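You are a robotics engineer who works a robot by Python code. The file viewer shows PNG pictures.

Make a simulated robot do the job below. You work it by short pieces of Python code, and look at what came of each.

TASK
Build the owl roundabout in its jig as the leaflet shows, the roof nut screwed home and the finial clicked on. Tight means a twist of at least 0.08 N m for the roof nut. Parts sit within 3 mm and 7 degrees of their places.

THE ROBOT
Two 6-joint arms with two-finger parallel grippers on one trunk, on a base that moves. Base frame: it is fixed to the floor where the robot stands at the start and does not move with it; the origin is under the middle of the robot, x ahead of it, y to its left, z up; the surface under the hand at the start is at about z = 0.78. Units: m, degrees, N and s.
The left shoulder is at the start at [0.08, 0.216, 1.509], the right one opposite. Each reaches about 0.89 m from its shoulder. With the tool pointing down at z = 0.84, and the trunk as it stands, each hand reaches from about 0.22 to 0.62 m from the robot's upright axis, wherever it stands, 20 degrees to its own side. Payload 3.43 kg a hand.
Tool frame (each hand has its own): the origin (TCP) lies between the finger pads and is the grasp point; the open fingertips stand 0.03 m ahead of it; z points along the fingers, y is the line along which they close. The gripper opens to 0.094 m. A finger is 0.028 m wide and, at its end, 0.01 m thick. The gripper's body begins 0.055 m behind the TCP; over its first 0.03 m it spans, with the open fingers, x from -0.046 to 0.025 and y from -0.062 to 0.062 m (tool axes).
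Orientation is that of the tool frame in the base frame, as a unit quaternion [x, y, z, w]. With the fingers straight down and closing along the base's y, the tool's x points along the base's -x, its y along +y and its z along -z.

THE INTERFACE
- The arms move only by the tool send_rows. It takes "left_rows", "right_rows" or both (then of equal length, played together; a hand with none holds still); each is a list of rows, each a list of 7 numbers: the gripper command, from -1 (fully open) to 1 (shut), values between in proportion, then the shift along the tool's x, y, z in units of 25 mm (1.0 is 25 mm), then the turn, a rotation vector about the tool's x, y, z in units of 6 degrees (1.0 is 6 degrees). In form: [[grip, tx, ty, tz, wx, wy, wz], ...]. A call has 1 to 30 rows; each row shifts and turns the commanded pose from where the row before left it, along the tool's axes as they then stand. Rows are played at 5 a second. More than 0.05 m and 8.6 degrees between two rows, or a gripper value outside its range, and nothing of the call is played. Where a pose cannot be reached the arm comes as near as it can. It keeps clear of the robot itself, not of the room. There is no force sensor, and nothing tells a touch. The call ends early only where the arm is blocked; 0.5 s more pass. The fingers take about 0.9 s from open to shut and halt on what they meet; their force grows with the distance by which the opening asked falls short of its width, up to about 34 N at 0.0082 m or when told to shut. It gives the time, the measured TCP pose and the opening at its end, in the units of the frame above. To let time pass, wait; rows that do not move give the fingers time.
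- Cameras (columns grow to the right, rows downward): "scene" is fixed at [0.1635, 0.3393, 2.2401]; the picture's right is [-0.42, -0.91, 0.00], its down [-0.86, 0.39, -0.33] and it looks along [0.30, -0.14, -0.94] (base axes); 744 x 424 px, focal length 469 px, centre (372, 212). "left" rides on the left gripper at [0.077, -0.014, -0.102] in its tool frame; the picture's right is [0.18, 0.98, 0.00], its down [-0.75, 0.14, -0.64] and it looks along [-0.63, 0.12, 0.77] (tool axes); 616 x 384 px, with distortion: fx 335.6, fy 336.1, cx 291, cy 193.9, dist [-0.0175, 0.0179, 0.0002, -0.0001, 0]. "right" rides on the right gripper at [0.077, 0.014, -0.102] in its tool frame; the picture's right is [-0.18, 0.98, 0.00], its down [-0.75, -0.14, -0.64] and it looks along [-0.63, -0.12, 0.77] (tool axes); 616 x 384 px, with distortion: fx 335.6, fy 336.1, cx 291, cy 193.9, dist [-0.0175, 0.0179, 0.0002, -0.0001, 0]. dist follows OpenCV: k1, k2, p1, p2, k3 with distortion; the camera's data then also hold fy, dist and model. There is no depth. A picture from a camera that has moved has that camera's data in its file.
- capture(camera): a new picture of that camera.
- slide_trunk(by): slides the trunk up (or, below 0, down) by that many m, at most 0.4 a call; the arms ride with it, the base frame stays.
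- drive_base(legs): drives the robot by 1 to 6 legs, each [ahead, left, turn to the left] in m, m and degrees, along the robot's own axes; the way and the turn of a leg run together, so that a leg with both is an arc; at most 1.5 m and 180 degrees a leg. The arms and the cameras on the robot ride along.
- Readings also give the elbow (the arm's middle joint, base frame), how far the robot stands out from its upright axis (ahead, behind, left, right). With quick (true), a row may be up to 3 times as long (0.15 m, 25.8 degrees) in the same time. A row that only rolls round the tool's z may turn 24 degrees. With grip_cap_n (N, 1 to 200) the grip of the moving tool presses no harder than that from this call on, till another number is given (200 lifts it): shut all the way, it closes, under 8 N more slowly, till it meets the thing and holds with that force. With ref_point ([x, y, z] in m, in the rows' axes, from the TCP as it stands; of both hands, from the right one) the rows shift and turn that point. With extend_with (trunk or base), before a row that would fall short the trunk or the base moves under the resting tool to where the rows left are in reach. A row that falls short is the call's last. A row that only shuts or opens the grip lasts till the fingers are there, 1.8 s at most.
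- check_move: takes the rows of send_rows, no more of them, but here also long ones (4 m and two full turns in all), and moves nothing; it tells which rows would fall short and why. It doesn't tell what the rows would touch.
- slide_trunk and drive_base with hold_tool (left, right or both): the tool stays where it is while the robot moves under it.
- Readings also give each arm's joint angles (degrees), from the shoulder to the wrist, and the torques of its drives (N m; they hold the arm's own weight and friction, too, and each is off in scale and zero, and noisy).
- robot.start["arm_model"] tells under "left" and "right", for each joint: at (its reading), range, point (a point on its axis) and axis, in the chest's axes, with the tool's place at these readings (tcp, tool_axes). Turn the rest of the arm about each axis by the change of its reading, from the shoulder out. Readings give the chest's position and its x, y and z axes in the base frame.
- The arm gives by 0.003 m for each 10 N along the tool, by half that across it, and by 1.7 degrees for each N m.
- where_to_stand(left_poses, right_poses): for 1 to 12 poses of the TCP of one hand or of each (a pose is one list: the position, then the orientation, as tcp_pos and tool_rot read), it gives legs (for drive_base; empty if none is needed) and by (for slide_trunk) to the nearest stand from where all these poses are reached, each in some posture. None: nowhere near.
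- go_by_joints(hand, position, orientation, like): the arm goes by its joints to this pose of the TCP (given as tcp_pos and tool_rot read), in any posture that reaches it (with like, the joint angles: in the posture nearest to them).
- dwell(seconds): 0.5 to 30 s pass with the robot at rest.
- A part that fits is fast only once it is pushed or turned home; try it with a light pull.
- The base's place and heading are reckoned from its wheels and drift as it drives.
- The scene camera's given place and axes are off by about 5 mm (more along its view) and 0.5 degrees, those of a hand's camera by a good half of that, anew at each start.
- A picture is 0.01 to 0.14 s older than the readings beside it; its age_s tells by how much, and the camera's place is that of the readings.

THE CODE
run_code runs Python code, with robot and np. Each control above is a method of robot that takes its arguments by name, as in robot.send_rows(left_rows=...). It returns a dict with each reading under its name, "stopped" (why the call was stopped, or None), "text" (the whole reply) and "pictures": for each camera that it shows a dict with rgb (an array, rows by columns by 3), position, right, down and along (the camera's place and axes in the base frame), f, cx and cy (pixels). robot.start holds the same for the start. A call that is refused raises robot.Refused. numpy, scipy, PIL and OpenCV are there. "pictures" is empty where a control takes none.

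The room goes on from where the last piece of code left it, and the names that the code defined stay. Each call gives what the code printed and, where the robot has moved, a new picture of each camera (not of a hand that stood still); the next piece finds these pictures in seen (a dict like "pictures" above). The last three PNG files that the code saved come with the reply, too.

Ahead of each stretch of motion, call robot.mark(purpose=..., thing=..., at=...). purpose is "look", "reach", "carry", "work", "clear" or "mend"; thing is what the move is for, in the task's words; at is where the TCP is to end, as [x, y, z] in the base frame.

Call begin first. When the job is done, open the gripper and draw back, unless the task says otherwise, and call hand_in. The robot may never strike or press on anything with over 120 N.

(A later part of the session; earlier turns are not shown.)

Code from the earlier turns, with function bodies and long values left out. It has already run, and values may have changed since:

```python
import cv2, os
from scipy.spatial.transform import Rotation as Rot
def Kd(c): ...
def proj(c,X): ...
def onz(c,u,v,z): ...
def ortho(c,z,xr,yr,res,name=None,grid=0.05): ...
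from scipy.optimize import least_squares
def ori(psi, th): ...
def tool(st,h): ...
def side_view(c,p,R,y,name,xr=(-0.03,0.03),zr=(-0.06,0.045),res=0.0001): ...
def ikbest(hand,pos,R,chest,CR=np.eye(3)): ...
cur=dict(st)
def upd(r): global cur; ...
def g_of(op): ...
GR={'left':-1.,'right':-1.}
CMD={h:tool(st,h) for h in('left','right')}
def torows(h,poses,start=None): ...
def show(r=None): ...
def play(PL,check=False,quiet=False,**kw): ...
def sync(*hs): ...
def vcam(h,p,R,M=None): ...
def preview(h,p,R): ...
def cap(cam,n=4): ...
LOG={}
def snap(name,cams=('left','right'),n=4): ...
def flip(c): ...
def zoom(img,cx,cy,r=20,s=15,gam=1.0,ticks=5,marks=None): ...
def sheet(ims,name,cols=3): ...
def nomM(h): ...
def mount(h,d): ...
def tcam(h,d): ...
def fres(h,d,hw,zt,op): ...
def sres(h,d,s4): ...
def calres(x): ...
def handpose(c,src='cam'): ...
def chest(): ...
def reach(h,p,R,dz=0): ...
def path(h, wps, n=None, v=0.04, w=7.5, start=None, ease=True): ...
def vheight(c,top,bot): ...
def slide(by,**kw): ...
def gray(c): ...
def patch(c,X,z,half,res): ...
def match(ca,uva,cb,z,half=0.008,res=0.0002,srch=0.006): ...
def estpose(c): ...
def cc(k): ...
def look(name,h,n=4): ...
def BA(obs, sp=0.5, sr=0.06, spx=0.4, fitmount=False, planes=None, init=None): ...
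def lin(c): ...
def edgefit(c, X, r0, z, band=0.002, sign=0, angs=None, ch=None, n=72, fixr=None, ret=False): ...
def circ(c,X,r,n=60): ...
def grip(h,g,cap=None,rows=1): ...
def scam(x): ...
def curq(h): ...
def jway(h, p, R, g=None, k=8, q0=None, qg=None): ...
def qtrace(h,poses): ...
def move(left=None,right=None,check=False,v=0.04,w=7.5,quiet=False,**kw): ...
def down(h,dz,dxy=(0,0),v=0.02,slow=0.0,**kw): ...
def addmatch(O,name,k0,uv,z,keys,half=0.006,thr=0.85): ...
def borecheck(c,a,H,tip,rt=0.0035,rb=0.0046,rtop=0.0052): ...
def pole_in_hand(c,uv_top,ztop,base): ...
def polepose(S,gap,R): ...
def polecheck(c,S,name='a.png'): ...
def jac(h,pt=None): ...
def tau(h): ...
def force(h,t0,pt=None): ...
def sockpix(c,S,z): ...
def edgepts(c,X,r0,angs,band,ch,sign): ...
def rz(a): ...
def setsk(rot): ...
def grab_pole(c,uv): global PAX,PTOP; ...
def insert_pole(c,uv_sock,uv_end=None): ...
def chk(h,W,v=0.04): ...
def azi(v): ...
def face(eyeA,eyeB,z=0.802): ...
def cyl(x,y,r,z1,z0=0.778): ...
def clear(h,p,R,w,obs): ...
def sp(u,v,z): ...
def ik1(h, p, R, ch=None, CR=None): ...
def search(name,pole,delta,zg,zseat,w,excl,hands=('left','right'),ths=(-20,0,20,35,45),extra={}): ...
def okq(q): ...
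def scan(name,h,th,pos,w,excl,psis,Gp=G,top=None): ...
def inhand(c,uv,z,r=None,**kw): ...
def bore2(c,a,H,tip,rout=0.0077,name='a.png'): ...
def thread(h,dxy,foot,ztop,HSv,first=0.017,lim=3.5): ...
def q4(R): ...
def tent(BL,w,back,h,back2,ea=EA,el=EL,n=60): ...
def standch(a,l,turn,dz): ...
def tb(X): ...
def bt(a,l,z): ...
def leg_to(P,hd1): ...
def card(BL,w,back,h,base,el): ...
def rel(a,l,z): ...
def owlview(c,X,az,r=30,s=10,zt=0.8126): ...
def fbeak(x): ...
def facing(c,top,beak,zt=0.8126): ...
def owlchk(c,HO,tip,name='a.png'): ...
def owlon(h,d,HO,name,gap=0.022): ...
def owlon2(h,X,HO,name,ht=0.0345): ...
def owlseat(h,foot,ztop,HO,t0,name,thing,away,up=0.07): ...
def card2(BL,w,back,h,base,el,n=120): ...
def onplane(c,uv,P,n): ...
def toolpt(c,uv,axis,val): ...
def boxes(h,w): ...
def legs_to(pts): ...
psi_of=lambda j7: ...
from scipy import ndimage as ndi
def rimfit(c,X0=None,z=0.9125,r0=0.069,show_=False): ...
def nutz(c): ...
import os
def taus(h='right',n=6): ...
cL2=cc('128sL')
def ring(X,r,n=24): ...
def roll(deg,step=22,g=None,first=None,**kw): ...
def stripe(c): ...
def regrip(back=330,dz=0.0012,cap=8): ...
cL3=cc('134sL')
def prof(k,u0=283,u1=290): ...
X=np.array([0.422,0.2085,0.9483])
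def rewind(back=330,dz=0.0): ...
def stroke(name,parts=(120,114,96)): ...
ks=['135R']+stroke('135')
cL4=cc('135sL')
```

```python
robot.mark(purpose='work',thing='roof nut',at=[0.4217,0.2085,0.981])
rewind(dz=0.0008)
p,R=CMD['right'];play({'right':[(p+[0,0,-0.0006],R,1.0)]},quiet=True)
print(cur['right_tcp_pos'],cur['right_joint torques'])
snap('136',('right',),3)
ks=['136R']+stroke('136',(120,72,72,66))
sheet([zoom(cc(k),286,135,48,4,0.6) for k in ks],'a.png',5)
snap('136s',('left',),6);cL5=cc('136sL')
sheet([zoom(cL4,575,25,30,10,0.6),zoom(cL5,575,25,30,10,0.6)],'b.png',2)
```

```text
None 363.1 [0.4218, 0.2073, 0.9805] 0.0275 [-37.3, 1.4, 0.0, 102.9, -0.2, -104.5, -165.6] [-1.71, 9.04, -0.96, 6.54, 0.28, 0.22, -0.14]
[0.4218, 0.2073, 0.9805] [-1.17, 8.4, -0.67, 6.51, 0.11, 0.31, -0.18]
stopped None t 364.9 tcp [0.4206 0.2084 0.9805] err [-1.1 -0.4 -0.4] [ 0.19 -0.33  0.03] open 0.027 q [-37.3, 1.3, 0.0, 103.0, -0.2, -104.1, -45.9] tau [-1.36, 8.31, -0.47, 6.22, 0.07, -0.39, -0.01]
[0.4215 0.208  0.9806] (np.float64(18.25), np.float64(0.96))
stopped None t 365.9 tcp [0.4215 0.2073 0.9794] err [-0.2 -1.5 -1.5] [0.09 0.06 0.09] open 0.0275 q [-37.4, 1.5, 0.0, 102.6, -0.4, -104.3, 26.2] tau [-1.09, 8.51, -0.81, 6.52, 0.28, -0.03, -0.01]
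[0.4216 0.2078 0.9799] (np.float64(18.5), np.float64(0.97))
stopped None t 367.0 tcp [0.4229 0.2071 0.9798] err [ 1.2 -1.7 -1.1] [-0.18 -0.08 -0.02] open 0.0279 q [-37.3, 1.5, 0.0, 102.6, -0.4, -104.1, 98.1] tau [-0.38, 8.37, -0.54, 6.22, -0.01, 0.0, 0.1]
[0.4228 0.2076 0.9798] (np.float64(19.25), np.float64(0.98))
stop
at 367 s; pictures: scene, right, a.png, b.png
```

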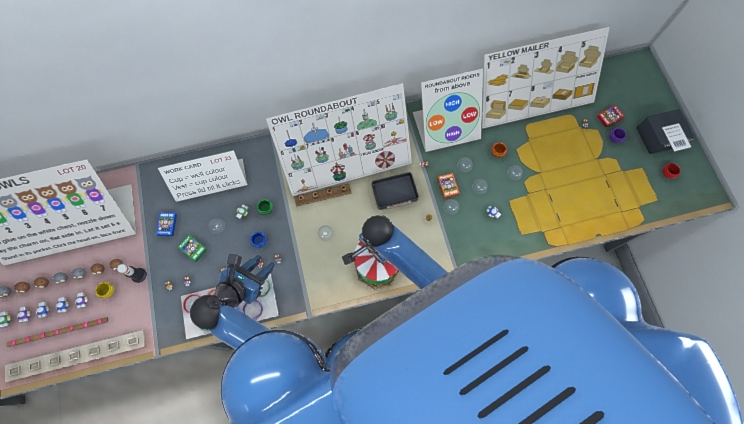

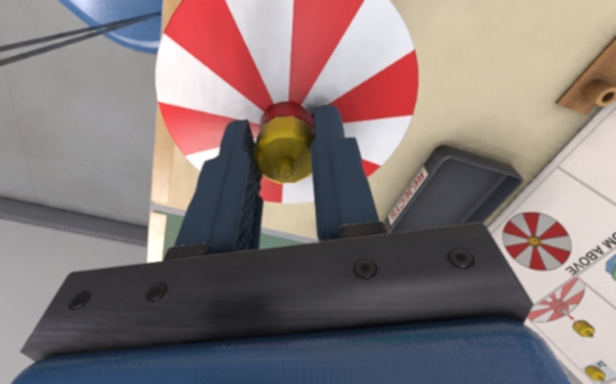

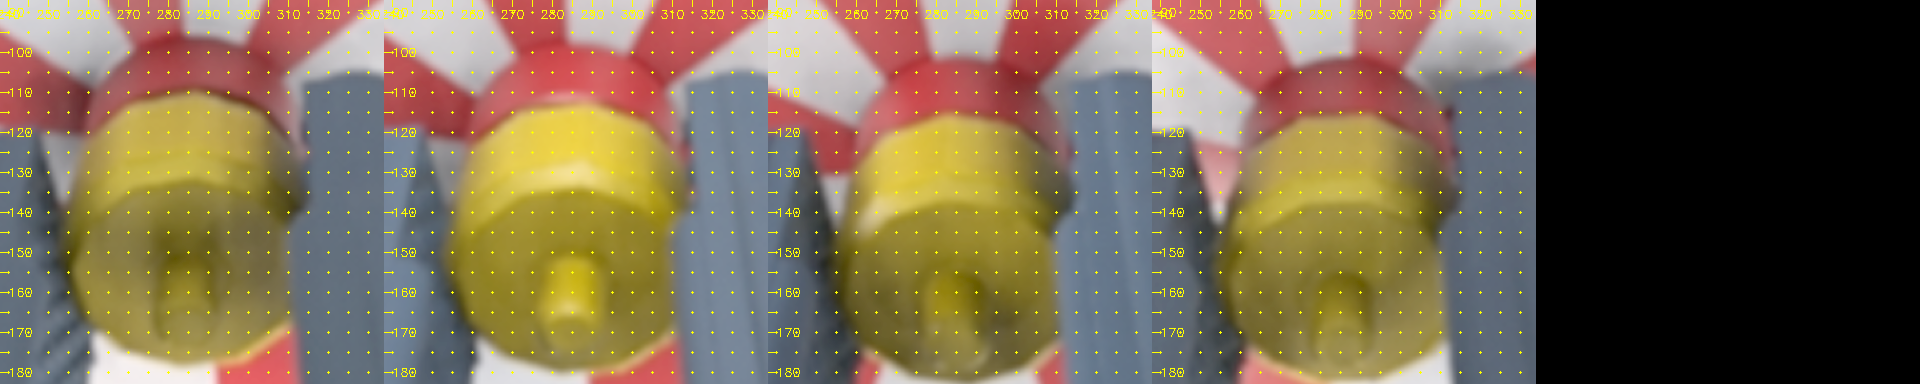

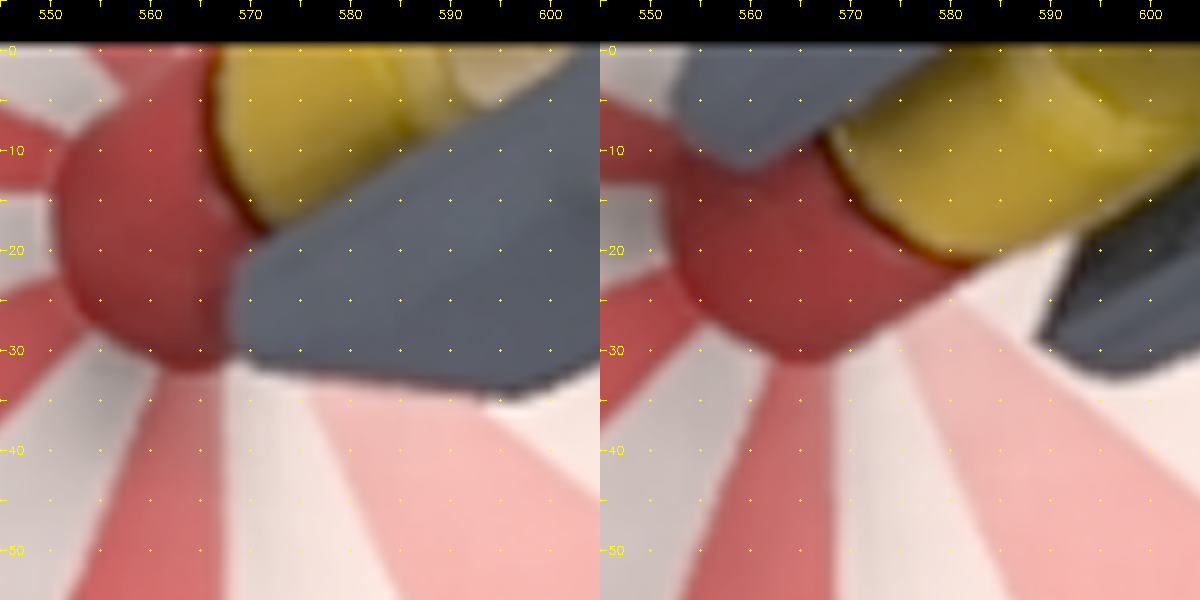

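```python
sheet([zoom(cc(k),286,146,44,7,0.7,1000) for k in ['135cR']+ks],'a.png',3)
def nutphase(c):
    # 12-gon phase of the nut's outline in the tool frame, from the bottom edge seen against the red hub
    im=ndi.gaussian_filter(c['rgb'].astype(float),(0.5,0.5,0));y=(im[...,1]-im[...,2])/(im[...,0]+10)
    P=[]
    for u in range(262,310):
        col=y[:,u];seg=col[100:135];lo=np.percentile(seg[:8],50);
        j=np.argmax(seg>0.28)
        if j<2: continue
        hi=seg[j+2:j+4].mean();lo=seg[max(j-5,0):j-2].mean() if j>3 else 0;m=(lo+hi)/2
        i=np.argmax(seg>m);P.append((u,100+i-1+(m-seg[i-1])/(seg[i]-seg[i-1])))
    P=np.array(P);X=np.array([inhand(c,p_,0.030) for p_ in P])[:,:2]
    best=[]
    for ph in np.arange(-15,15,1.):
        def f(t):
            d=X-t[:2];a=np.arctan2(d[:,1],d[:,0])-np.radians(ph);a=(a%(np.pi/6))-np.pi/12
            return (np.linalg.norm(d,axis=1)*np.cos(a)-t[2])*1000
        s=least_squares(f,[0,0,0.014],x_scale=1e-3,loss='soft_l1',f_scale=0.05);best.append((s.cost,ph,s.x))
    b=min(best,key=lambda t:t[0]);return b[1],(b[2]*1000).round(1),round(b[0],3),round(max(t[0] for t in best),3)
for k in ['129R','132R','133R','134aR','134bR','134cR','135R','135aR','135bR','135cR']+ks: print(k,nutphase(cc(k)))
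```

```text
in hand [-0.4449 -0.1847  0.9547]
in hand [-0.4424 -0.1805  0.9547]
in hand [-0.4398 -0.1763  0.9548]
in hand [-0.4373 -0.1722  0.9548]
in hand [-0.4367 -0.1685  0.9548]
in hand [-0.4341 -0.1644  0.9548]
in hand [-0.4314 -0.1602  0.9548]
in hand [-0.4291 -0.1562  0.9548]
in hand [-0.4277 -0.1523  0.9549]
in hand [-0.4273 -0.1487  0.9549]
in hand [-0.427  -0.1452  0.9549]
in hand [-0.4261 -0.1415  0.9549]
in hand [-0.4261 -0.138   0.9549]
in hand [-0.4257 -0.1344  0.9549]
in hand [-0.4248 -0.1307  0.955 ]
in hand [-0.425  -0.1272  0.955 ]
in hand [-0.4248 -0.1237  0.955 ]
in hand [-0.4245 -0.1202  0.955 ]
in hand [-0.4234 -0.1165  0.955 ]
in hand [-0.4236 -0.113   0.955 ]
in hand [-0.4237 -0.1096  0.9551]
in hand [-0.4239 -0.1061  0.9551]
in hand [-0.4238 -0.1026  0.9551]
in hand [-0.4242 -0.0993  0.9551]
in hand [-0.4237 -0.0957  0.9551]
in hand [-0.4242 -0.0923  0.9551]
in hand [-0.425  -0.089   0.9552]
in hand [-0.4269 -0.0859  0.9552]
in hand [-0.4284 -0.0827  0.9552]
in hand [-0.4295 -0.0795  0.9552]
in hand [-0.4305 -0.0762  0.9552]
in hand [-0.4325 -0.0731  0.9553]
in hand [-0.4346 -0.07    0.9553]
in hand [-0.4358 -0.0668  0.9553]
in hand [-0.4384 -0.0637  0.9553]
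in hand [-0.4399 -0.0605  0.9553]
in hand [-0.4426 -0.0575  0.9554]
in hand [-0.444  -0.0543  0.9554]
in hand [-0.4464 -0.0512  0.9554]
in hand [-0.4488 -0.0482  0.9554]
in hand [-0.4508 -0.045   0.9554]
in hand [-0.454  -0.042   0.9555]
in hand [-0.4578 -0.0392  0.9555]
in hand [-0.4643 -0.0367  0.9555]
in hand [-0.4727 -0.0345  0.9555]
in hand [-0.4843 -0.0328  0.9556]
in hand [-0.4951 -0.0309  0.9556]
in hand [-0.5047 -0.0288  0.9556]
129R (np.float64(-5.0), array([-172.8,  -57.8,  263.6]), np.float64(25.642), np.float64(37.714))
in hand [-0.4509 -0.1861  0.9541]
in hand [-0.4479 -0.1818  0.9541]
in hand [-0.4448 -0.1775  0.9541]
in hand [-0.4403 -0.1729  0.9541]
in hand [-0.4378 -0.1687  0.9542]
in hand [-0.4347 -0.1645  0.9542]
in hand [-0.4316 -0.1602  0.9542]
in hand [-0.4294 -0.1562  0.9542]
in hand [-0.4285 -0.1525  0.9542]
in hand [-0.4274 -0.1487  0.9542]
in hand [-0.4269 -0.1451  0.9542]
in hand [-0.427  -0.1416  0.9543]
in hand [-0.4263 -0.138   0.9543]
in hand [-0.4266 -0.1345  0.9543]
in hand [-0.4268 -0.1311  0.9543]
in hand [-0.4271 -0.1277  0.9543]
in hand [-0.4273 -0.1242  0.9543]
in hand [-0.4273 -0.1207  0.9544]
in hand [-0.4258 -0.1169  0.9544]
in hand [-0.4253 -0.1134  0.9544]
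in hand [-0.4257 -0.1099  0.9544]
in hand [-0.4251 -0.1064  0.9544]
in hand [-0.4254 -0.103   0.9544]
in hand [-0.4255 -0.0995  0.9544]
in hand [-0.4259 -0.0961  0.9545]
in hand [-0.4263 -0.0927  0.9545]
in hand [-0.4271 -0.0894  0.9545]
in hand [-0.4281 -0.0861  0.9545]
in hand [-0.4292 -0.0829  0.9545]
in hand [-0.4312 -0.0798  0.9546]
in hand [-0.4327 -0.0766  0.9546]
in hand [-0.4342 -0.0734  0.9546]
in hand [-0.4363 -0.0703  0.9546]
in hand [-0.4379 -0.0671  0.9546]
in hand [-0.441  -0.0642  0.9547]
in hand [-0.4422 -0.0609  0.9547]
in hand [-0.4435 -0.0577  0.9547]
in hand [-0.4461 -0.0547  0.9547]
in hand [-0.4477 -0.0515  0.9548]
in hand [-0.4509 -0.0485  0.9548]
in hand [-0.4522 -0.0452  0.9548]
in hand [-0.4554 -0.0423  0.9548]
in hand [-0.4593 -0.0394  0.9548]
in hand [-0.463  -0.0365  0.9549]
in hand [-0.4768 -0.0352  0.9549]
in hand [-0.4893 -0.0336  0.955 ]
in hand [-0.4958 -0.031   0.955 ]
in hand [-0.515  -0.0304  0.9551]
132R (np.float64(-3.0), array([-176.3,  -46.2,  263.7]), np.float64(26.127), np.float64(38.212))
code212:10: RuntimeWarning: Mean of empty slice.
  hi=seg[j+2:j+4].mean();lo=seg[max(j-5,0):j-2].mean() if j>3 else 0;m=(lo+hi)/2
numpy/_core/_methods.py:144: RuntimeWarning: invalid value encountered in scalar divide
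  ret = ret.dtype.type(ret / rcount)
in hand [-0.4541 -0.1867  0.9509]
in hand [-0.4513 -0.1824  0.951 ]
in hand [-0.4483 -0.1781  0.951 ]
in hand [-0.4435 -0.1734  0.951 ]
in hand [-0.441  -0.1693  0.951 ]
in hand [-0.4399 -0.1655  0.9511]
in hand [-0.4369 -0.1613  0.9511]
in hand [-0.4344 -0.1572  0.9511]
in hand [-0.4324 -0.1532  0.9511]
in hand [-0.4317 -0.1495  0.9512]
in hand [-0.4308 -0.1458  0.9512]
in hand [-0.4304 -0.1422  0.9512]
in hand [-0.4294 -0.1385  0.9512]
in hand [-0.4293 -0.135   0.9513]
in hand [-0.4292 -0.1315  0.9513]
in hand [-0.429  -0.128   0.9513]
in hand [-0.4283 -0.1243  0.9513]
in hand [-0.4281 -0.1208  0.9513]
in hand [-0.4284 -0.1174  0.9514]
in hand [-0.4286 -0.114   0.9514]
in hand [-0.4289 -0.1105  0.9514]
in hand [-0.429  -0.1071  0.9514]
in hand [-0.429  -0.1036  0.9515]
in hand [-0.4287 -0.1001  0.9515]
in hand [-0.4291 -0.0967  0.9515]
in hand [-0.4296 -0.0933  0.9515]
in hand [-0.4302 -0.09    0.9516]
in hand [-0.431  -0.0867  0.9516]
in hand [-0.4326 -0.0835  0.9516]
in hand [-0.4341 -0.0803  0.9516]
in hand [-0.4356 -0.0771  0.9516]
in hand [-0.4379 -0.0741  0.9517]
in hand [-0.4395 -0.0709  0.9517]
in hand [-0.4412 -0.0677  0.9517]
in hand [-0.4428 -0.0646  0.9517]
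in hand [-0.4448 -0.0614  0.9518]
in hand [-0.4469 -0.0583  0.9518]
in hand [-0.4492 -0.0552  0.9518]
in hand [-0.451  -0.0521  0.9518]
in hand [-0.4529 -0.0489  0.9518]
in hand [-0.4554 -0.0458  0.9519]
in hand [-0.4586 -0.0429  0.9519]
in hand [-0.4608 -0.0397  0.9519]
in hand [-0.4639 -0.0368  0.9519]
in hand [-0.4675 -0.0338  0.952 ]
in hand [-0.4806 -0.0323  0.952 ]
in hand [-0.4942 -0.0309  0.952 ]
in hand [nan nan nan]
Traceback (most recent call last):
  File "code212", line 20, in <module>
    for k in ['129R','132R','133R','134aR','134bR','134cR','135R','135aR','135bR','135cR']+ks: print(k,nutphase(cc(k)))
                                                                                                       ~~~~~~~~^^^^^^^
  File "code212", line 18, in nutphase
    s=least_squares(f,[0,0,0.014],x_scale=1e-3,loss='soft_l1',f_scale=0.05);best.append((s.cost,ph,s.x))
ValueError: Residuals are not finite in the initial point.
at 367 s; pictures: a.png
```

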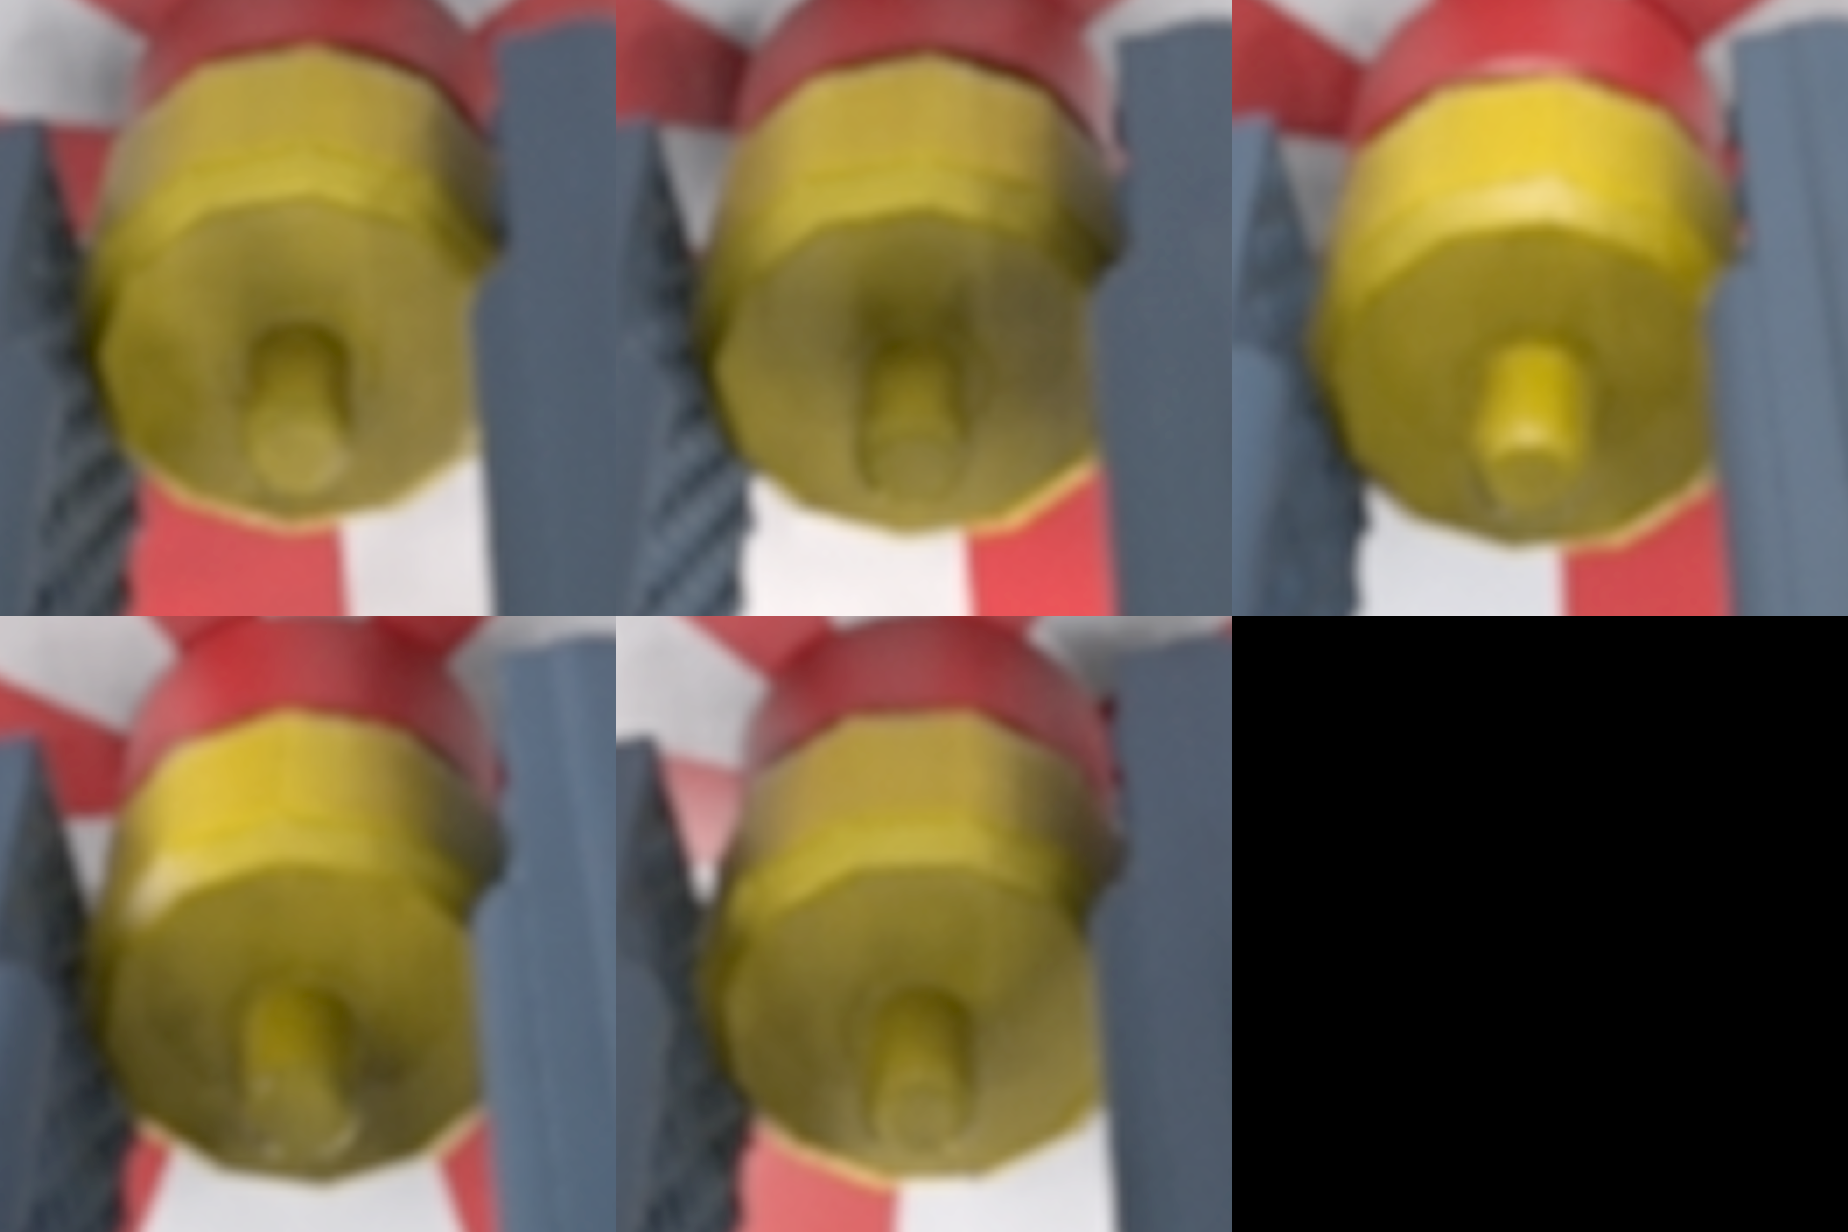

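```python
def totool(c,uv,zt):
    out=[]
    for u,v in uv:
        A=onz(c,u,v,0.9);B=c['position'];a=c['R'].T@(A-c['p']);b=c['R'].T@(B-c['p']);out.append(b+(a-b)*(zt-b[2])/(a[2]-b[2]))
    return np.array(out)
def nutphase(c):
    im=ndi.gaussian_filter(c['rgb'].astype(float),(0.5,0.5,0));y=(im[...,1]-im[...,2])/(im[...,0]+10)
    P=[]
    for u in range(265,306):
        seg=y[100:140,u];j=np.argmax(seg>0.28)
        if j<6 or j>34: continue
        hi=seg[j+2:j+4].mean();lo=seg[j-5:j-2].mean();m=(lo+hi)/2
        i=np.argmax(seg>m);P.append((u,100+i-1+(m-seg[i-1])/(seg[i]-seg[i-1])))
    X=totool(c,P,0.030)[:,:2];best=[]
    for ph in np.arange(-15,15,1.):
        def f(t):
            d=X-t[:2];a=np.arctan2(d[:,1],d[:,0])-np.radians(ph)+np.pi/12;a=(a%(np.pi/6))-np.pi/12
            return (np.linalg.norm(d,axis=1)*np.cos(a)-t[2])*1000
        s=least_squares(f,[0,0,0.014],x_scale=1e-3,loss='soft_l1',f_scale=0.05);best.append((s.cost,ph,s.x))
    b=min(best,key=lambda t:t[0]);psi=np.degrees(np.arctan2(c['R'][1,0],c['R'][0,0]))
    return 'in hand',b[1],'abs',round((psi-b[1])%30,1),(b[2]*1000).round(1),round(b[0],3),round(max(t[0] for t in best),3)
for k in ['129R','130R','131R','132R','133R','134aR','134bR','134cR','135R','135aR','135bR','135cR']+ks: print(k,*nutphase(cc(k)))
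```

```text
129R in hand -3.0 abs 15.2 [ 2.   0.2 13.1] 0.127 0.276
130R in hand 1.0 abs 1.0 [ 1.8  0.1 13.1] 0.071 0.286
131R in hand -2.0 abs 23.9 [ 1.4 -0.1 13.4] 0.117 0.371
132R in hand -2.0 abs 13.9 [ 1.5 -0.  13.5] 0.101 0.345
133R in hand 0.0 abs 12.2 [ 0.9 -0.  13.4] 0.077 0.291
134aR in hand 0.0 abs 12.1 [-0.4 -0.5 13.9] 0.096 0.275
134bR in hand -4.0 abs 21.7 [ 0.5 -0.1 12.8] 0.133 0.246
134cR in hand 1.0 abs 11.4 [ 0.3 -0.1 13.2] 0.063 0.306
135R in hand -1.0 abs 13.3 [ 2.9  0.2 13.1] 0.094 0.258
135aR in hand 1.0 abs 10.9 [ 2.2 -0.1 13.5] 0.087 0.278
135bR in hand -2.0 abs 19.5 [ 2.2 -0.1 13. ] 0.088 0.267
135cR in hand -2.0 abs 13.8 [ 2.   0.3 13.3] 0.077 0.323
136R in hand -3.0 abs 14.9 [ 1.3  0.1 13.4] 0.066 0.3
136aR in hand 5.0 abs 7.2 [-1.5 -0.6 15. ] 0.096 0.304
136bR in hand -10.0 abs 10.1 [-1.3 -0.3 13.3] 0.072 0.289
136cR in hand 9.0 abs 9.2 [-1.2 -0.5 13.3] 0.085 0.308
at 367 s; pictures: none, as the robot has not moved
```

```python
robot.mark(purpose='work',thing='roof nut',at=[0.422,0.208,0.980])
ks=[]
for i,(d,kw) in enumerate(((9,{}),(8,{'grip_cap_n':16}),(8,{}))):
    r=roll(d,step=8 if i else 9,**kw)
    k='137'+'abcdef'[i];snap(k,('right',),3);c=cc(k+'R');ks.append(k+'R');print(stripe(c),*nutphase(c))
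    if r['right_joint torques'][6]>0.22: break
sheet([zoom(cc(k),286,146,44,7,0.7,1000) for k in ks],'a.png',3)
```

```text
stopped None t 367.7 tcp [0.4231 0.2071 0.9796] err [ 1.4 -1.7 -1.3] [-0.09  0.03 -0.2 ] open 0.0276 q [-37.3, 1.6, 0.0, 102.4, -0.3, -104.2, 106.8] tau [-1.0, 9.72, -0.46, 6.17, 0.03, 0.12, 0.01]
(np.float64(19.25), np.float64(0.96)) in hand 1.0 abs 8.5 [-1.  -0.5 13.2] 0.129 0.344
stopped None t 368.5 tcp [0.4229 0.2089 0.9795] err [ 1.2  0.1 -1.4] [-0.14  0.12  0.24] open 0.0268 q [-37.4, 1.5, 0.0, 102.6, -0.3, -104.0, 115.4] tau [-1.74, 6.94, -0.26, 6.72, 0.03, -0.34, -0.1]
(np.float64(19.25), np.float64(0.96)) in hand -12.0 abs 13.0 [-1.4 -0.2 12.7] 0.098 0.331
stopped None t 369.1 tcp [0.4232 0.2084 0.9795] err [ 1.5 -0.4 -1.4] [-0.18  0.22 -0.14] open 0.0262 q [-37.3, 1.5, 0.0, 102.6, -0.2, -104.0, 122.8] tau [-0.84, 7.56, -0.2, 6.41, -0.06, -0.4, 0.1]
(np.float64(19.25), np.float64(0.97)) in hand 12.0 abs 11.4 [-2.  -0.4 13.4] 0.122 0.355
at 369 s; pictures: scene, right, a.png
```

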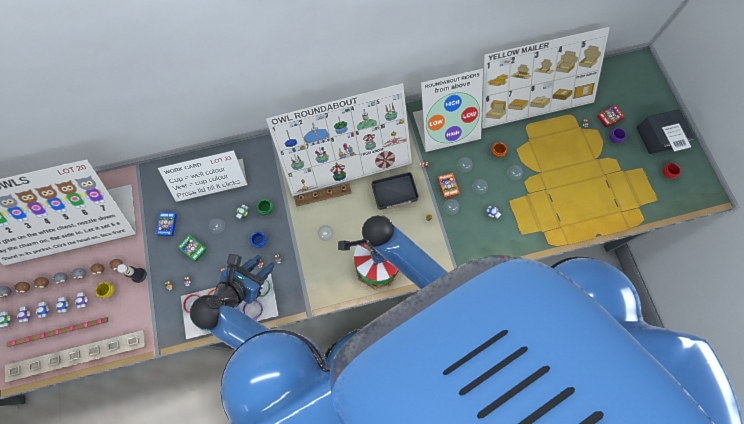

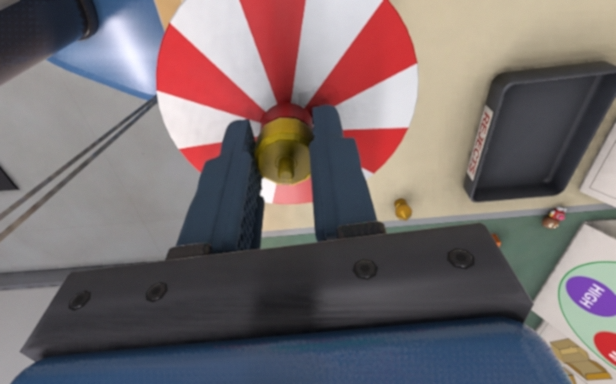

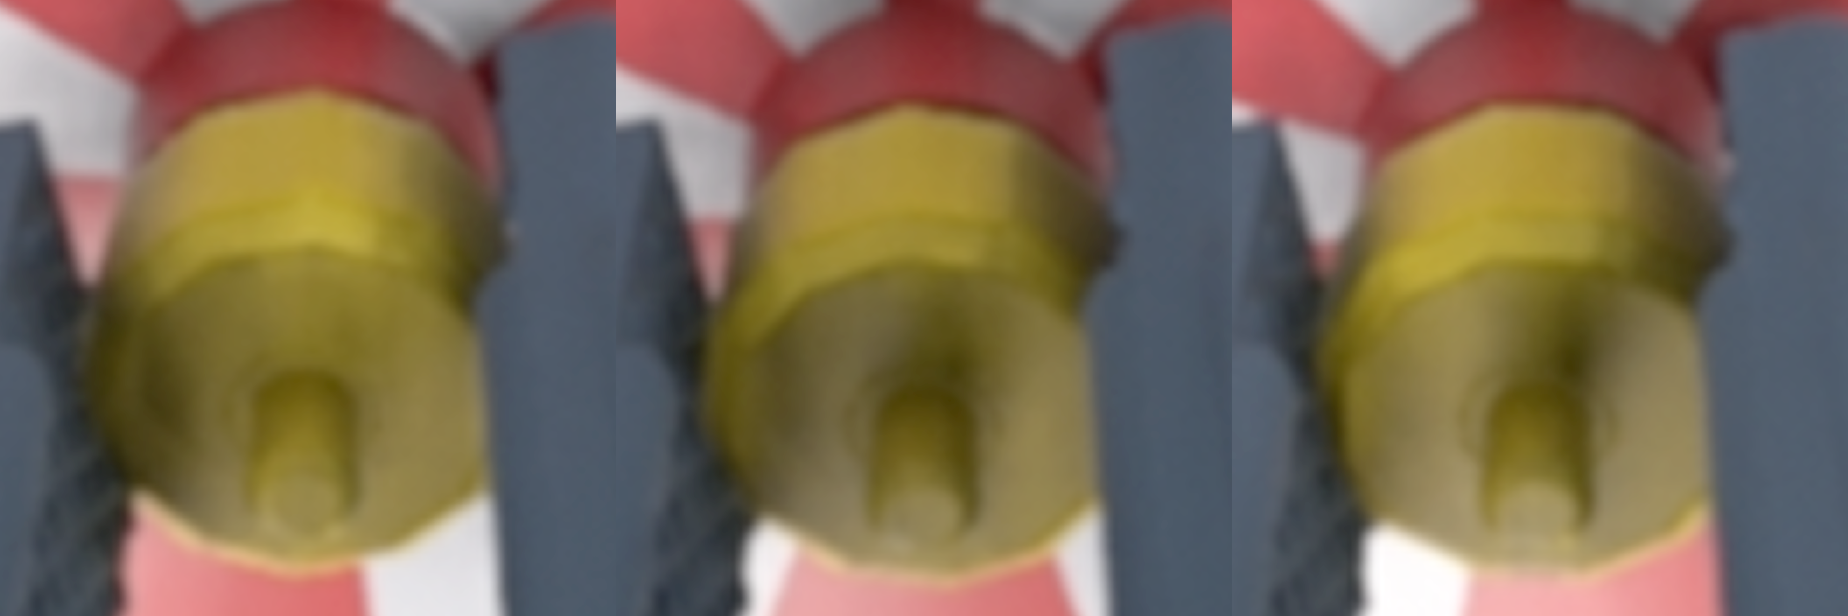

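```python
r=roll(24,step=4,grip_cap_n=20)
snap('138',('right','left'),4);c=cc('138R');print(stripe(c),*nutphase(c))
sheet([zoom(cc('138R'),286,146,44,7,0.7,1000),zoom(cc('138L'),575,25,30,10,0.6)],'a.png',3)
```

```text
stopped None t 370.9 tcp [0.4224 0.2088 0.979 ] err [ 0.7  0.  -1.9] [-0.31  0.22 -0.28] open 0.0267 q [-37.4, 1.3, 0.0, 102.9, -0.4, -104.1, 147.0] tau [-1.61, 8.15, -0.72, 6.88, 0.24, -0.37, 0.24]
(np.float64(19.25), np.float64(0.98)) in hand -12.0 abs 11.4 [-0.9 -0.2 13.4] 0.08 0.352
Traceback (most recent call last):
  File "code215", line 3, in <module>
    sheet([zoom(cc('138R'),286,146,44,7,0.7,1000),zoom(cc('138L'),575,25,30,10,0.6)],'a.png',3)
    ~~~~~^^^^^^^^^^^^^^^^^^^^^^^^^^^^^^^^^^^^^^^^^^^^^^^^^^^^^^^^^^^^^^^^^^^^^^^^^^^^^^^^^^^^^^
  File "code10", line 31, in sheet
    Image.fromarray(np.vstack([np.hstack(ims[i:i+cols]) for i in range(0,len(ims),cols)])).save(name)
                               ~~~~~~~~~^^^^^^^^^^^^^^^
ValueError: all the input array dimensions except for the concatenation axis must match exactly, but along dimension 0, the array at index 0 has size 616 and the array at index 1 has size 600
at 371 s; pictures: scene, right
```

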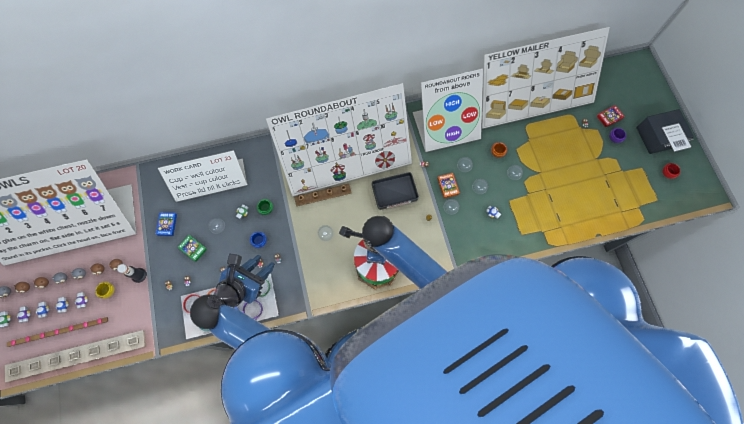

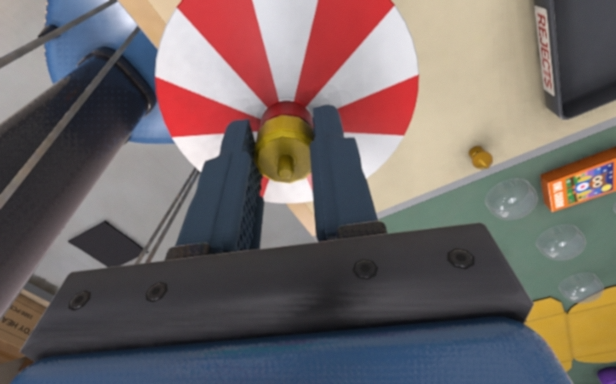

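```python
F0=np.array([0.495,-0.007,0.79])
ims=[];KS=[]
for k in LOG:
    try:
        c=cc(k)
    except Exception as e: continue
    if k[-1]!='R': continue
    n=int(''.join(ch for ch in k if ch.isdigit())[:3] or 0)
    if n<118: continue
    uv=proj(c,F0[None])[0];d=(F0-c['position'])
    if 15<uv[0]<600 and 15<uv[1]<225 and d@np.array(c['along'])>0:
        print(k,uv.round(1),c['position'],np.linalg.norm(d).round(3));KS.append(k);ims.append(zoom(c,uv[0],uv[1],24,9,0.7))
sheet(ims,'a.png',4)
```

```text
131R [218.4 217.1] [0.3706 0.2712 1.086 ] 0.425
132R [526.9  94.1] [0.4915 0.2486 1.0859] 0.391
134bR [232.4 221.9] [0.3751 0.2739 1.0836] 0.424
134cR [529.7  95.5] [0.4905 0.2494 1.083 ] 0.389
135bR [231.7 220.8] [0.3767 0.2739 1.0853] 0.424
135cR [527.1  92.8] [0.4921 0.2482 1.0845] 0.39
136bR [100.5 151.2] [0.3435 0.2255 1.0825] 0.403
137aR [350.7 221.6] [0.4274 0.2883 1.0818] 0.421
137bR [376.9 214.8] [0.4386 0.2881 1.082 ] 0.419
137cR [400.7 205. ] [0.4488 0.2845 1.0822] 0.415
138R [475.7 154.7] [0.4766 0.2674 1.082 ] 0.401
at 371 s; pictures: a.png
```

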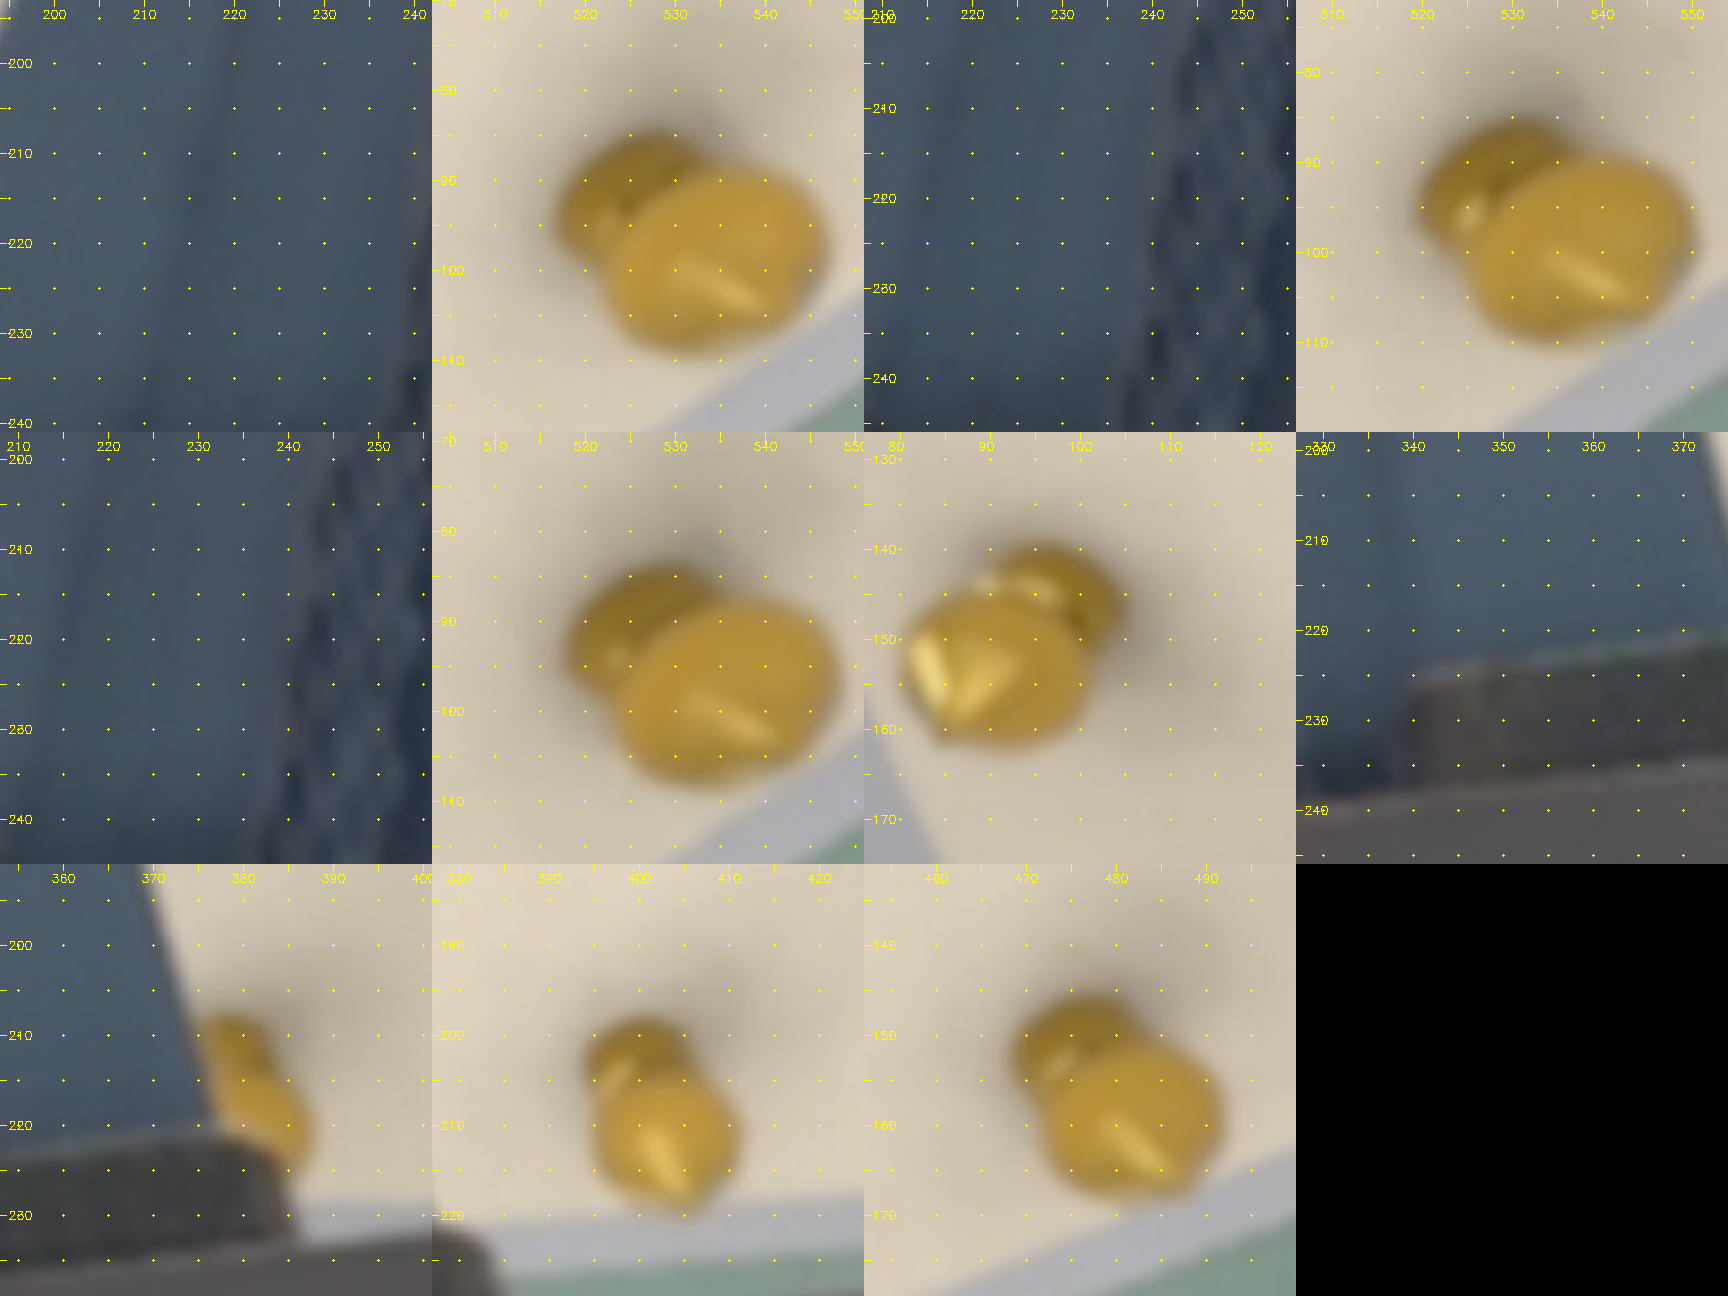

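```python
def outline(c,uv,r=24):
    u0,v0=int(uv[0]),int(uv[1]);im=c['rgb'][v0-r:v0+r,u0-r:u0+r].astype(float)
    s=(im[...,0]-im[...,2])/(im[...,0]+im[...,2]+1)
    S=cv2.resize(s,None,fx=4,fy=4,interpolation=cv2.INTER_CUBIC);bg=np.median(s);m=(S>(bg+np.percentile(s,95))/2-0.03).astype('u1')
    cs=max(cv2.findContours(m,cv2.RETR_EXTERNAL,cv2.CHAIN_APPROX_NONE)[0],key=len)[:,0].astype(float)
    return (cs[::4]+0.5)/4-0.5+[u0-r,v0-r]
FK=['132R','134cR','135cR','136bR','137cR','138R'];OL={}
for k in FK:
    c=cc(k);uv=proj(c,F0[None])[0];o=outline(c,uv);D=np.array([onz(c,u,v,0.79)-c['position'] for u,v in o]);OL[k]=(c,o,D/np.linalg.norm(D,axis=1)[:,None])
def sil(t,P0,D,zb=0.778):
    x,y,zc,rb,rc,hc=t[:6]
    C=np.array([x,y,zc]);d=np.linalg.norm(np.cross(D,C-P0),axis=1)-rb
    for z in np.linspace(zb,zb+hc,7):
        s=(z-P0[2])/D[:,2];Q=P0+D*s[:,None];w=Q[:,:2]-[x,y];n=np.linalg.norm(w,axis=1);e=np.c_[w/n[:,None],np.zeros(len(n))]
        tt=np.c_[-e[:,1],e[:,0],e[:,2]];nn=np.cross(D,tt);nn/=np.linalg.norm(nn,axis=1)[:,None]
        d=np.minimum(d,(n-rc)*abs((nn*e).sum(1)))
    return d*1000
for zb in(0.776,0.778,0.780):
    s=least_squares(lambda t:np.concatenate([sil(t,c['position'],D,zb) for c,o,D in OL.values()]),[0.493,-0.007,0.80,0.01,0.008,0.008],x_scale=1e-3,loss='soft_l1',f_scale=0.4)
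    print(zb,s.x.round(4),np.median(abs(s.fun)).round(2),s.cost.round(1))
for k,(c,o,D) in OL.items():
    s=least_squares(lambda t:sil(t,c['position'],D),[0.493,-0.007,0.80,0.01,0.008,0.008],x_scale=1e-3,loss='soft_l1',f_scale=0.3);print(k,s.x.round(4),np.median(abs(s.fun)).round(2))
print([f for f in os.listdir('.')])
print([k for k in LOG][:200])
```

```text
0.776 [ 0.4962 -0.0185  0.7886  0.009   0.0068 -0.003 ] 0.46 47.0
0.778 [ 0.4961 -0.0185  0.7887  0.009   0.0068 -0.0051] 0.46 47.0
0.78 [ 0.4961 -0.0185  0.7887  0.009   0.0068 -0.0071] 0.46 47.1
132R [ 0.4954 -0.0136  0.7934  0.0089  0.0067  0.0182] 0.1
134cR [ 0.4961 -0.0131  0.7934  0.0089  0.0066  0.0098] 0.11
135cR [ 0.4958 -0.0146  0.7935  0.0089  0.0066  0.0092] 0.09
136bR [ 0.4936 -0.015   0.7936  0.0089  0.0067  0.0103] 0.13
137cR [ 0.4947 -0.0062  0.8011  0.0087  0.0048  0.009 ] 0.25
138R [ 0.4971 -0.0134  0.7933  0.0088  0.0066  0.0099] 0.09
['now.json', '.link', '.new', 'a.png', '.mark', 'c.png', '.shown', 'printed.txt', 'pics', 'b.png']
['0L', '0R', '0S', '1L', '1R', '1S', '2R', '3R', '3S', '4R', '4L', '5R', '5S', '6R', '6S', '7R', '8R', '8L', '9R', '10R', '11R', '12R', '12L', '12S', '13L', '13R', '14L', '15L', '16L', '17L', '17R', '18L', '18R', '19L', '20L', '21L', '22L', '23L', '23R', '24L', '24R', '25L', '26L', '27L', '27R', '28L', '28R', '29L', '29R', '30L', '30R', '31L', '31R', '32L', '32R', '33L', '33R', '34L', '35L', '36L', '36R', '37L', '38L', '39L', '39R', '40L', '41L', '42L', '42R', '43L', '44L', '44R', '45L', '46L', '47L', '47R', '48L', '49L', '50L', '51L', '52L', '53L', '54L', '55L', '56L', '57L', '58L', '59R', '60R', '61R', '62R', '63R', '64R', '65R', '66S', '67L', '68L', '69L', '70L', '71L', '72L', '72R', '73L', '74L', '75L', '76L', '77L', '77R', '78L', '79L', '80L', '81L', '82L', '83L',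 '84L', '84R', '85R', '86R', '87aR', '87R', '88R', '88uR', '89L', '89R', '90L', '91L', '91R', '92aL', '92L', '93L', '93uL', '94R', '95R', '96aR', '96R', '97R', '97uR', '98L', '98R', '99L', '100L', '101L', '102L', '103L', '104L', '105L', '106L', '107R', '107L', '108R', '109R', '110R', '111R', '111L', '112R', '113R', '113L', '114R', '114L', '115S', '116R', '116L', '117R', '118R', '119R', '120R', '121R', '122R', '122L', '123R', '124R', '125R', '126R', '127R', '127sL', '127sS', '128R', '128sL', '129R', '130R', '131R', '132R', '133R', '134aR', '134bR', '134cR', '134sL', '135R', '135aR', '135bR', '135cR', '135sL', '136R', '136aR', '136bR', '136cR', '136sL', '137aR', '137bR', '137cR']
at 371 s; pictures: none, as the robot has not moved
```

```python
FN=np.array([0.4957,-0.0138,0.778])
p,R=CMD['right'];psi=np.degrees(np.arctan2(R[1,0],R[0,0]));print(psi,p)
RF=ori(psi,0);go=g_of(0.042)
up=np.array([p[0],p[1],1.016])
W=[(up,RF,go),((0.45,0.125,1.005),RF),((0.485,0.025,0.925),RF),((FN[0],FN[1],0.862),RF)]
move(right=W,check=True)
robot.mark(purpose='clear',thing='roof nut',at=[float(x) for x in up])
grip('right',go,cap=20)
```

```text
59.20888095025358 [0.4217 0.2088 0.9809]
10 rows: every row is in reach
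right [0.422 0.209 0.999] [ -37.    2.    0.  106.   -0. -108.  147.] 0.0
right [0.428 0.19  1.014] [ -34.    2.    0.  108.   -0. -110.  144.] 0.0
right [0.44  0.155 1.009] [ -28.    2.    0.  108.   -0. -109.  138.] 0.0
right [0.451 0.121 1.002] [ -23.    2.    0.  106.   -0. -108.  133.] 0.0
right [0.461 0.094 0.98 ] [ -18.    2.    0.  102.    0. -104.  128.] 0.0
right [0.471 0.066 0.958] [ -14.    3.    0.   97.    0. -100.  124.] 0.0
right [0.48  0.038 0.935] [ -9.   4.   0.  91.   0. -96. 119.] 0.0
right [0.488 0.015 0.909] [ -6.   6.   0.  85.   0. -90. 116.] 0.0
right [ 0.493 -0.004  0.878] [ -3.   8.   0.  76.   0. -84. 113.] 0.0
right [ 0.496 -0.014  0.862] [ -2.   9.   0.  72.   0. -81. 112.] 0.0
left tcp [0.4895 0.5142 1.0619] err mm [-1.2 -0.1  0.1] deg [ 0.15  0.12 -0.08] open 0.0312 q [46.0, -12.0, 0.0, 120.3, 46.0, -101.3, 104.6] tau [1.26, 4.68, -1.05, 6.05, 1.03, 0.16, -0.2]
right tcp [0.4219 0.2092 0.9807] err mm [ 0.2  0.4 -0.2] deg [-0.03 -0.28 -0.39] open 0.042 q [-37.5, 1.2, 0.0, 103.0, -0.4, -104.2, 147.5] tau [-1.37, 9.85, -0.7, 6.93, 0.05, -0.03, -0.08]
t 371.5 stopped None chest [0.0589, 0.2737, 1.5038] base [0.0601, 0.2772, -11.0]
at 372 s; pictures: scene, right
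```

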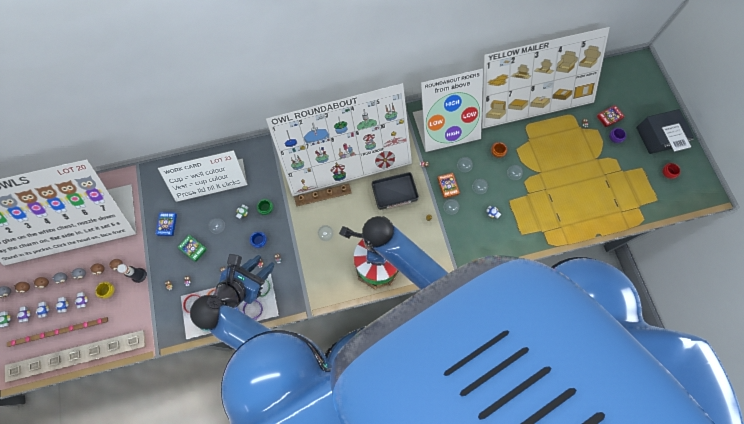

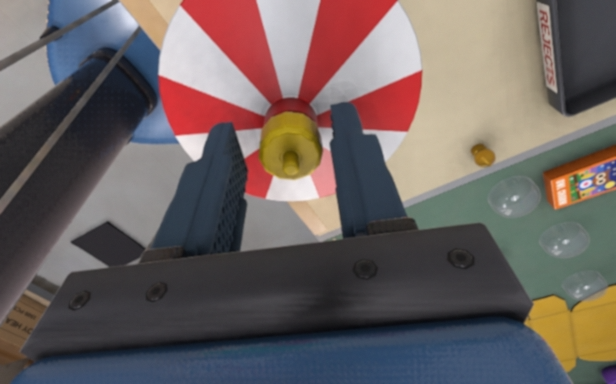

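```python
snap('139',('right',),4)
move(right=[(up,RF,go)],v=0.025,quiet=True)
snap('140',('right','left'),4)
robot.mark(purpose='reach',thing='finial',at=[float(FN[0]),float(FN[1]),0.816])
move(right=W[1:])
c=look('141','right')
uv=proj(c,(FN+[0,0,0.012])[None])[0]
sheet([zoom(cc('140R'),288,105,44,7,0.7),zoom(c,uv[0],uv[1],44,7,0.7)],'a.png',2)
def finfit(c,X,r=34,zb=0.778):
    uv=proj(c,(X+[0,0,0.012])[None])[0];o=outline(c,uv,r);D=np.array([onz(c,u,v,0.79)-c['position'] for u,v in o]);D/=np.linalg.norm(D,axis=1)[:,None]
    s=least_squares(lambda t:sil(t,c['position'],D,zb),[X[0],X[1],zb+0.0154,0.0089,0.0067,0.009],x_scale=1e-3,loss='soft_l1',f_scale=0.3);return s.x.round(4),np.median(abs(s.fun)).round(2)
print(finfit(c,FN))
```

```text
left tcp [0.4897 0.5142 1.0617] err mm [-1.  -0.1 -0.1] deg [ 0.15  0.12 -0.08] open 0.0312 q [46.0, -12.0, 0.0, 120.3, 46.0, -101.3, 104.6] tau [0.96, 5.2, -0.96, 6.16, 1.02, 0.14, -0.13]
right tcp [ 0.4983 -0.0152  0.8609] err mm [ 2.6 -1.4 -1.1] deg [ 0.06 -0.1  -0.29] open 0.042 q [-1.9, 9.9, 0.0, 70.7, 0.1, -80.5, 112.1] tau [-2.19, 10.64, -0.4, 6.77, -0.03, 0.07, -0.05]
t 374.7 stopped None chest [0.0593, 0.2737, 1.5037] base [0.0602, 0.2771, -11.0]
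141R est-cmd mm [ 2.7 -2.  -0.9] cam/tcp/fk [array([0.6, 0.6, 1.3]), array([-0.1,  0.6, -0.2]), array([-0.5, -1.2, -1.1])]
(array([ 0.4971, -0.0122,  0.7951,  0.0092,  0.0061,  0.009 ]), np.float64(0.12))
at 375 s; pictures: scene, right, a.png
```

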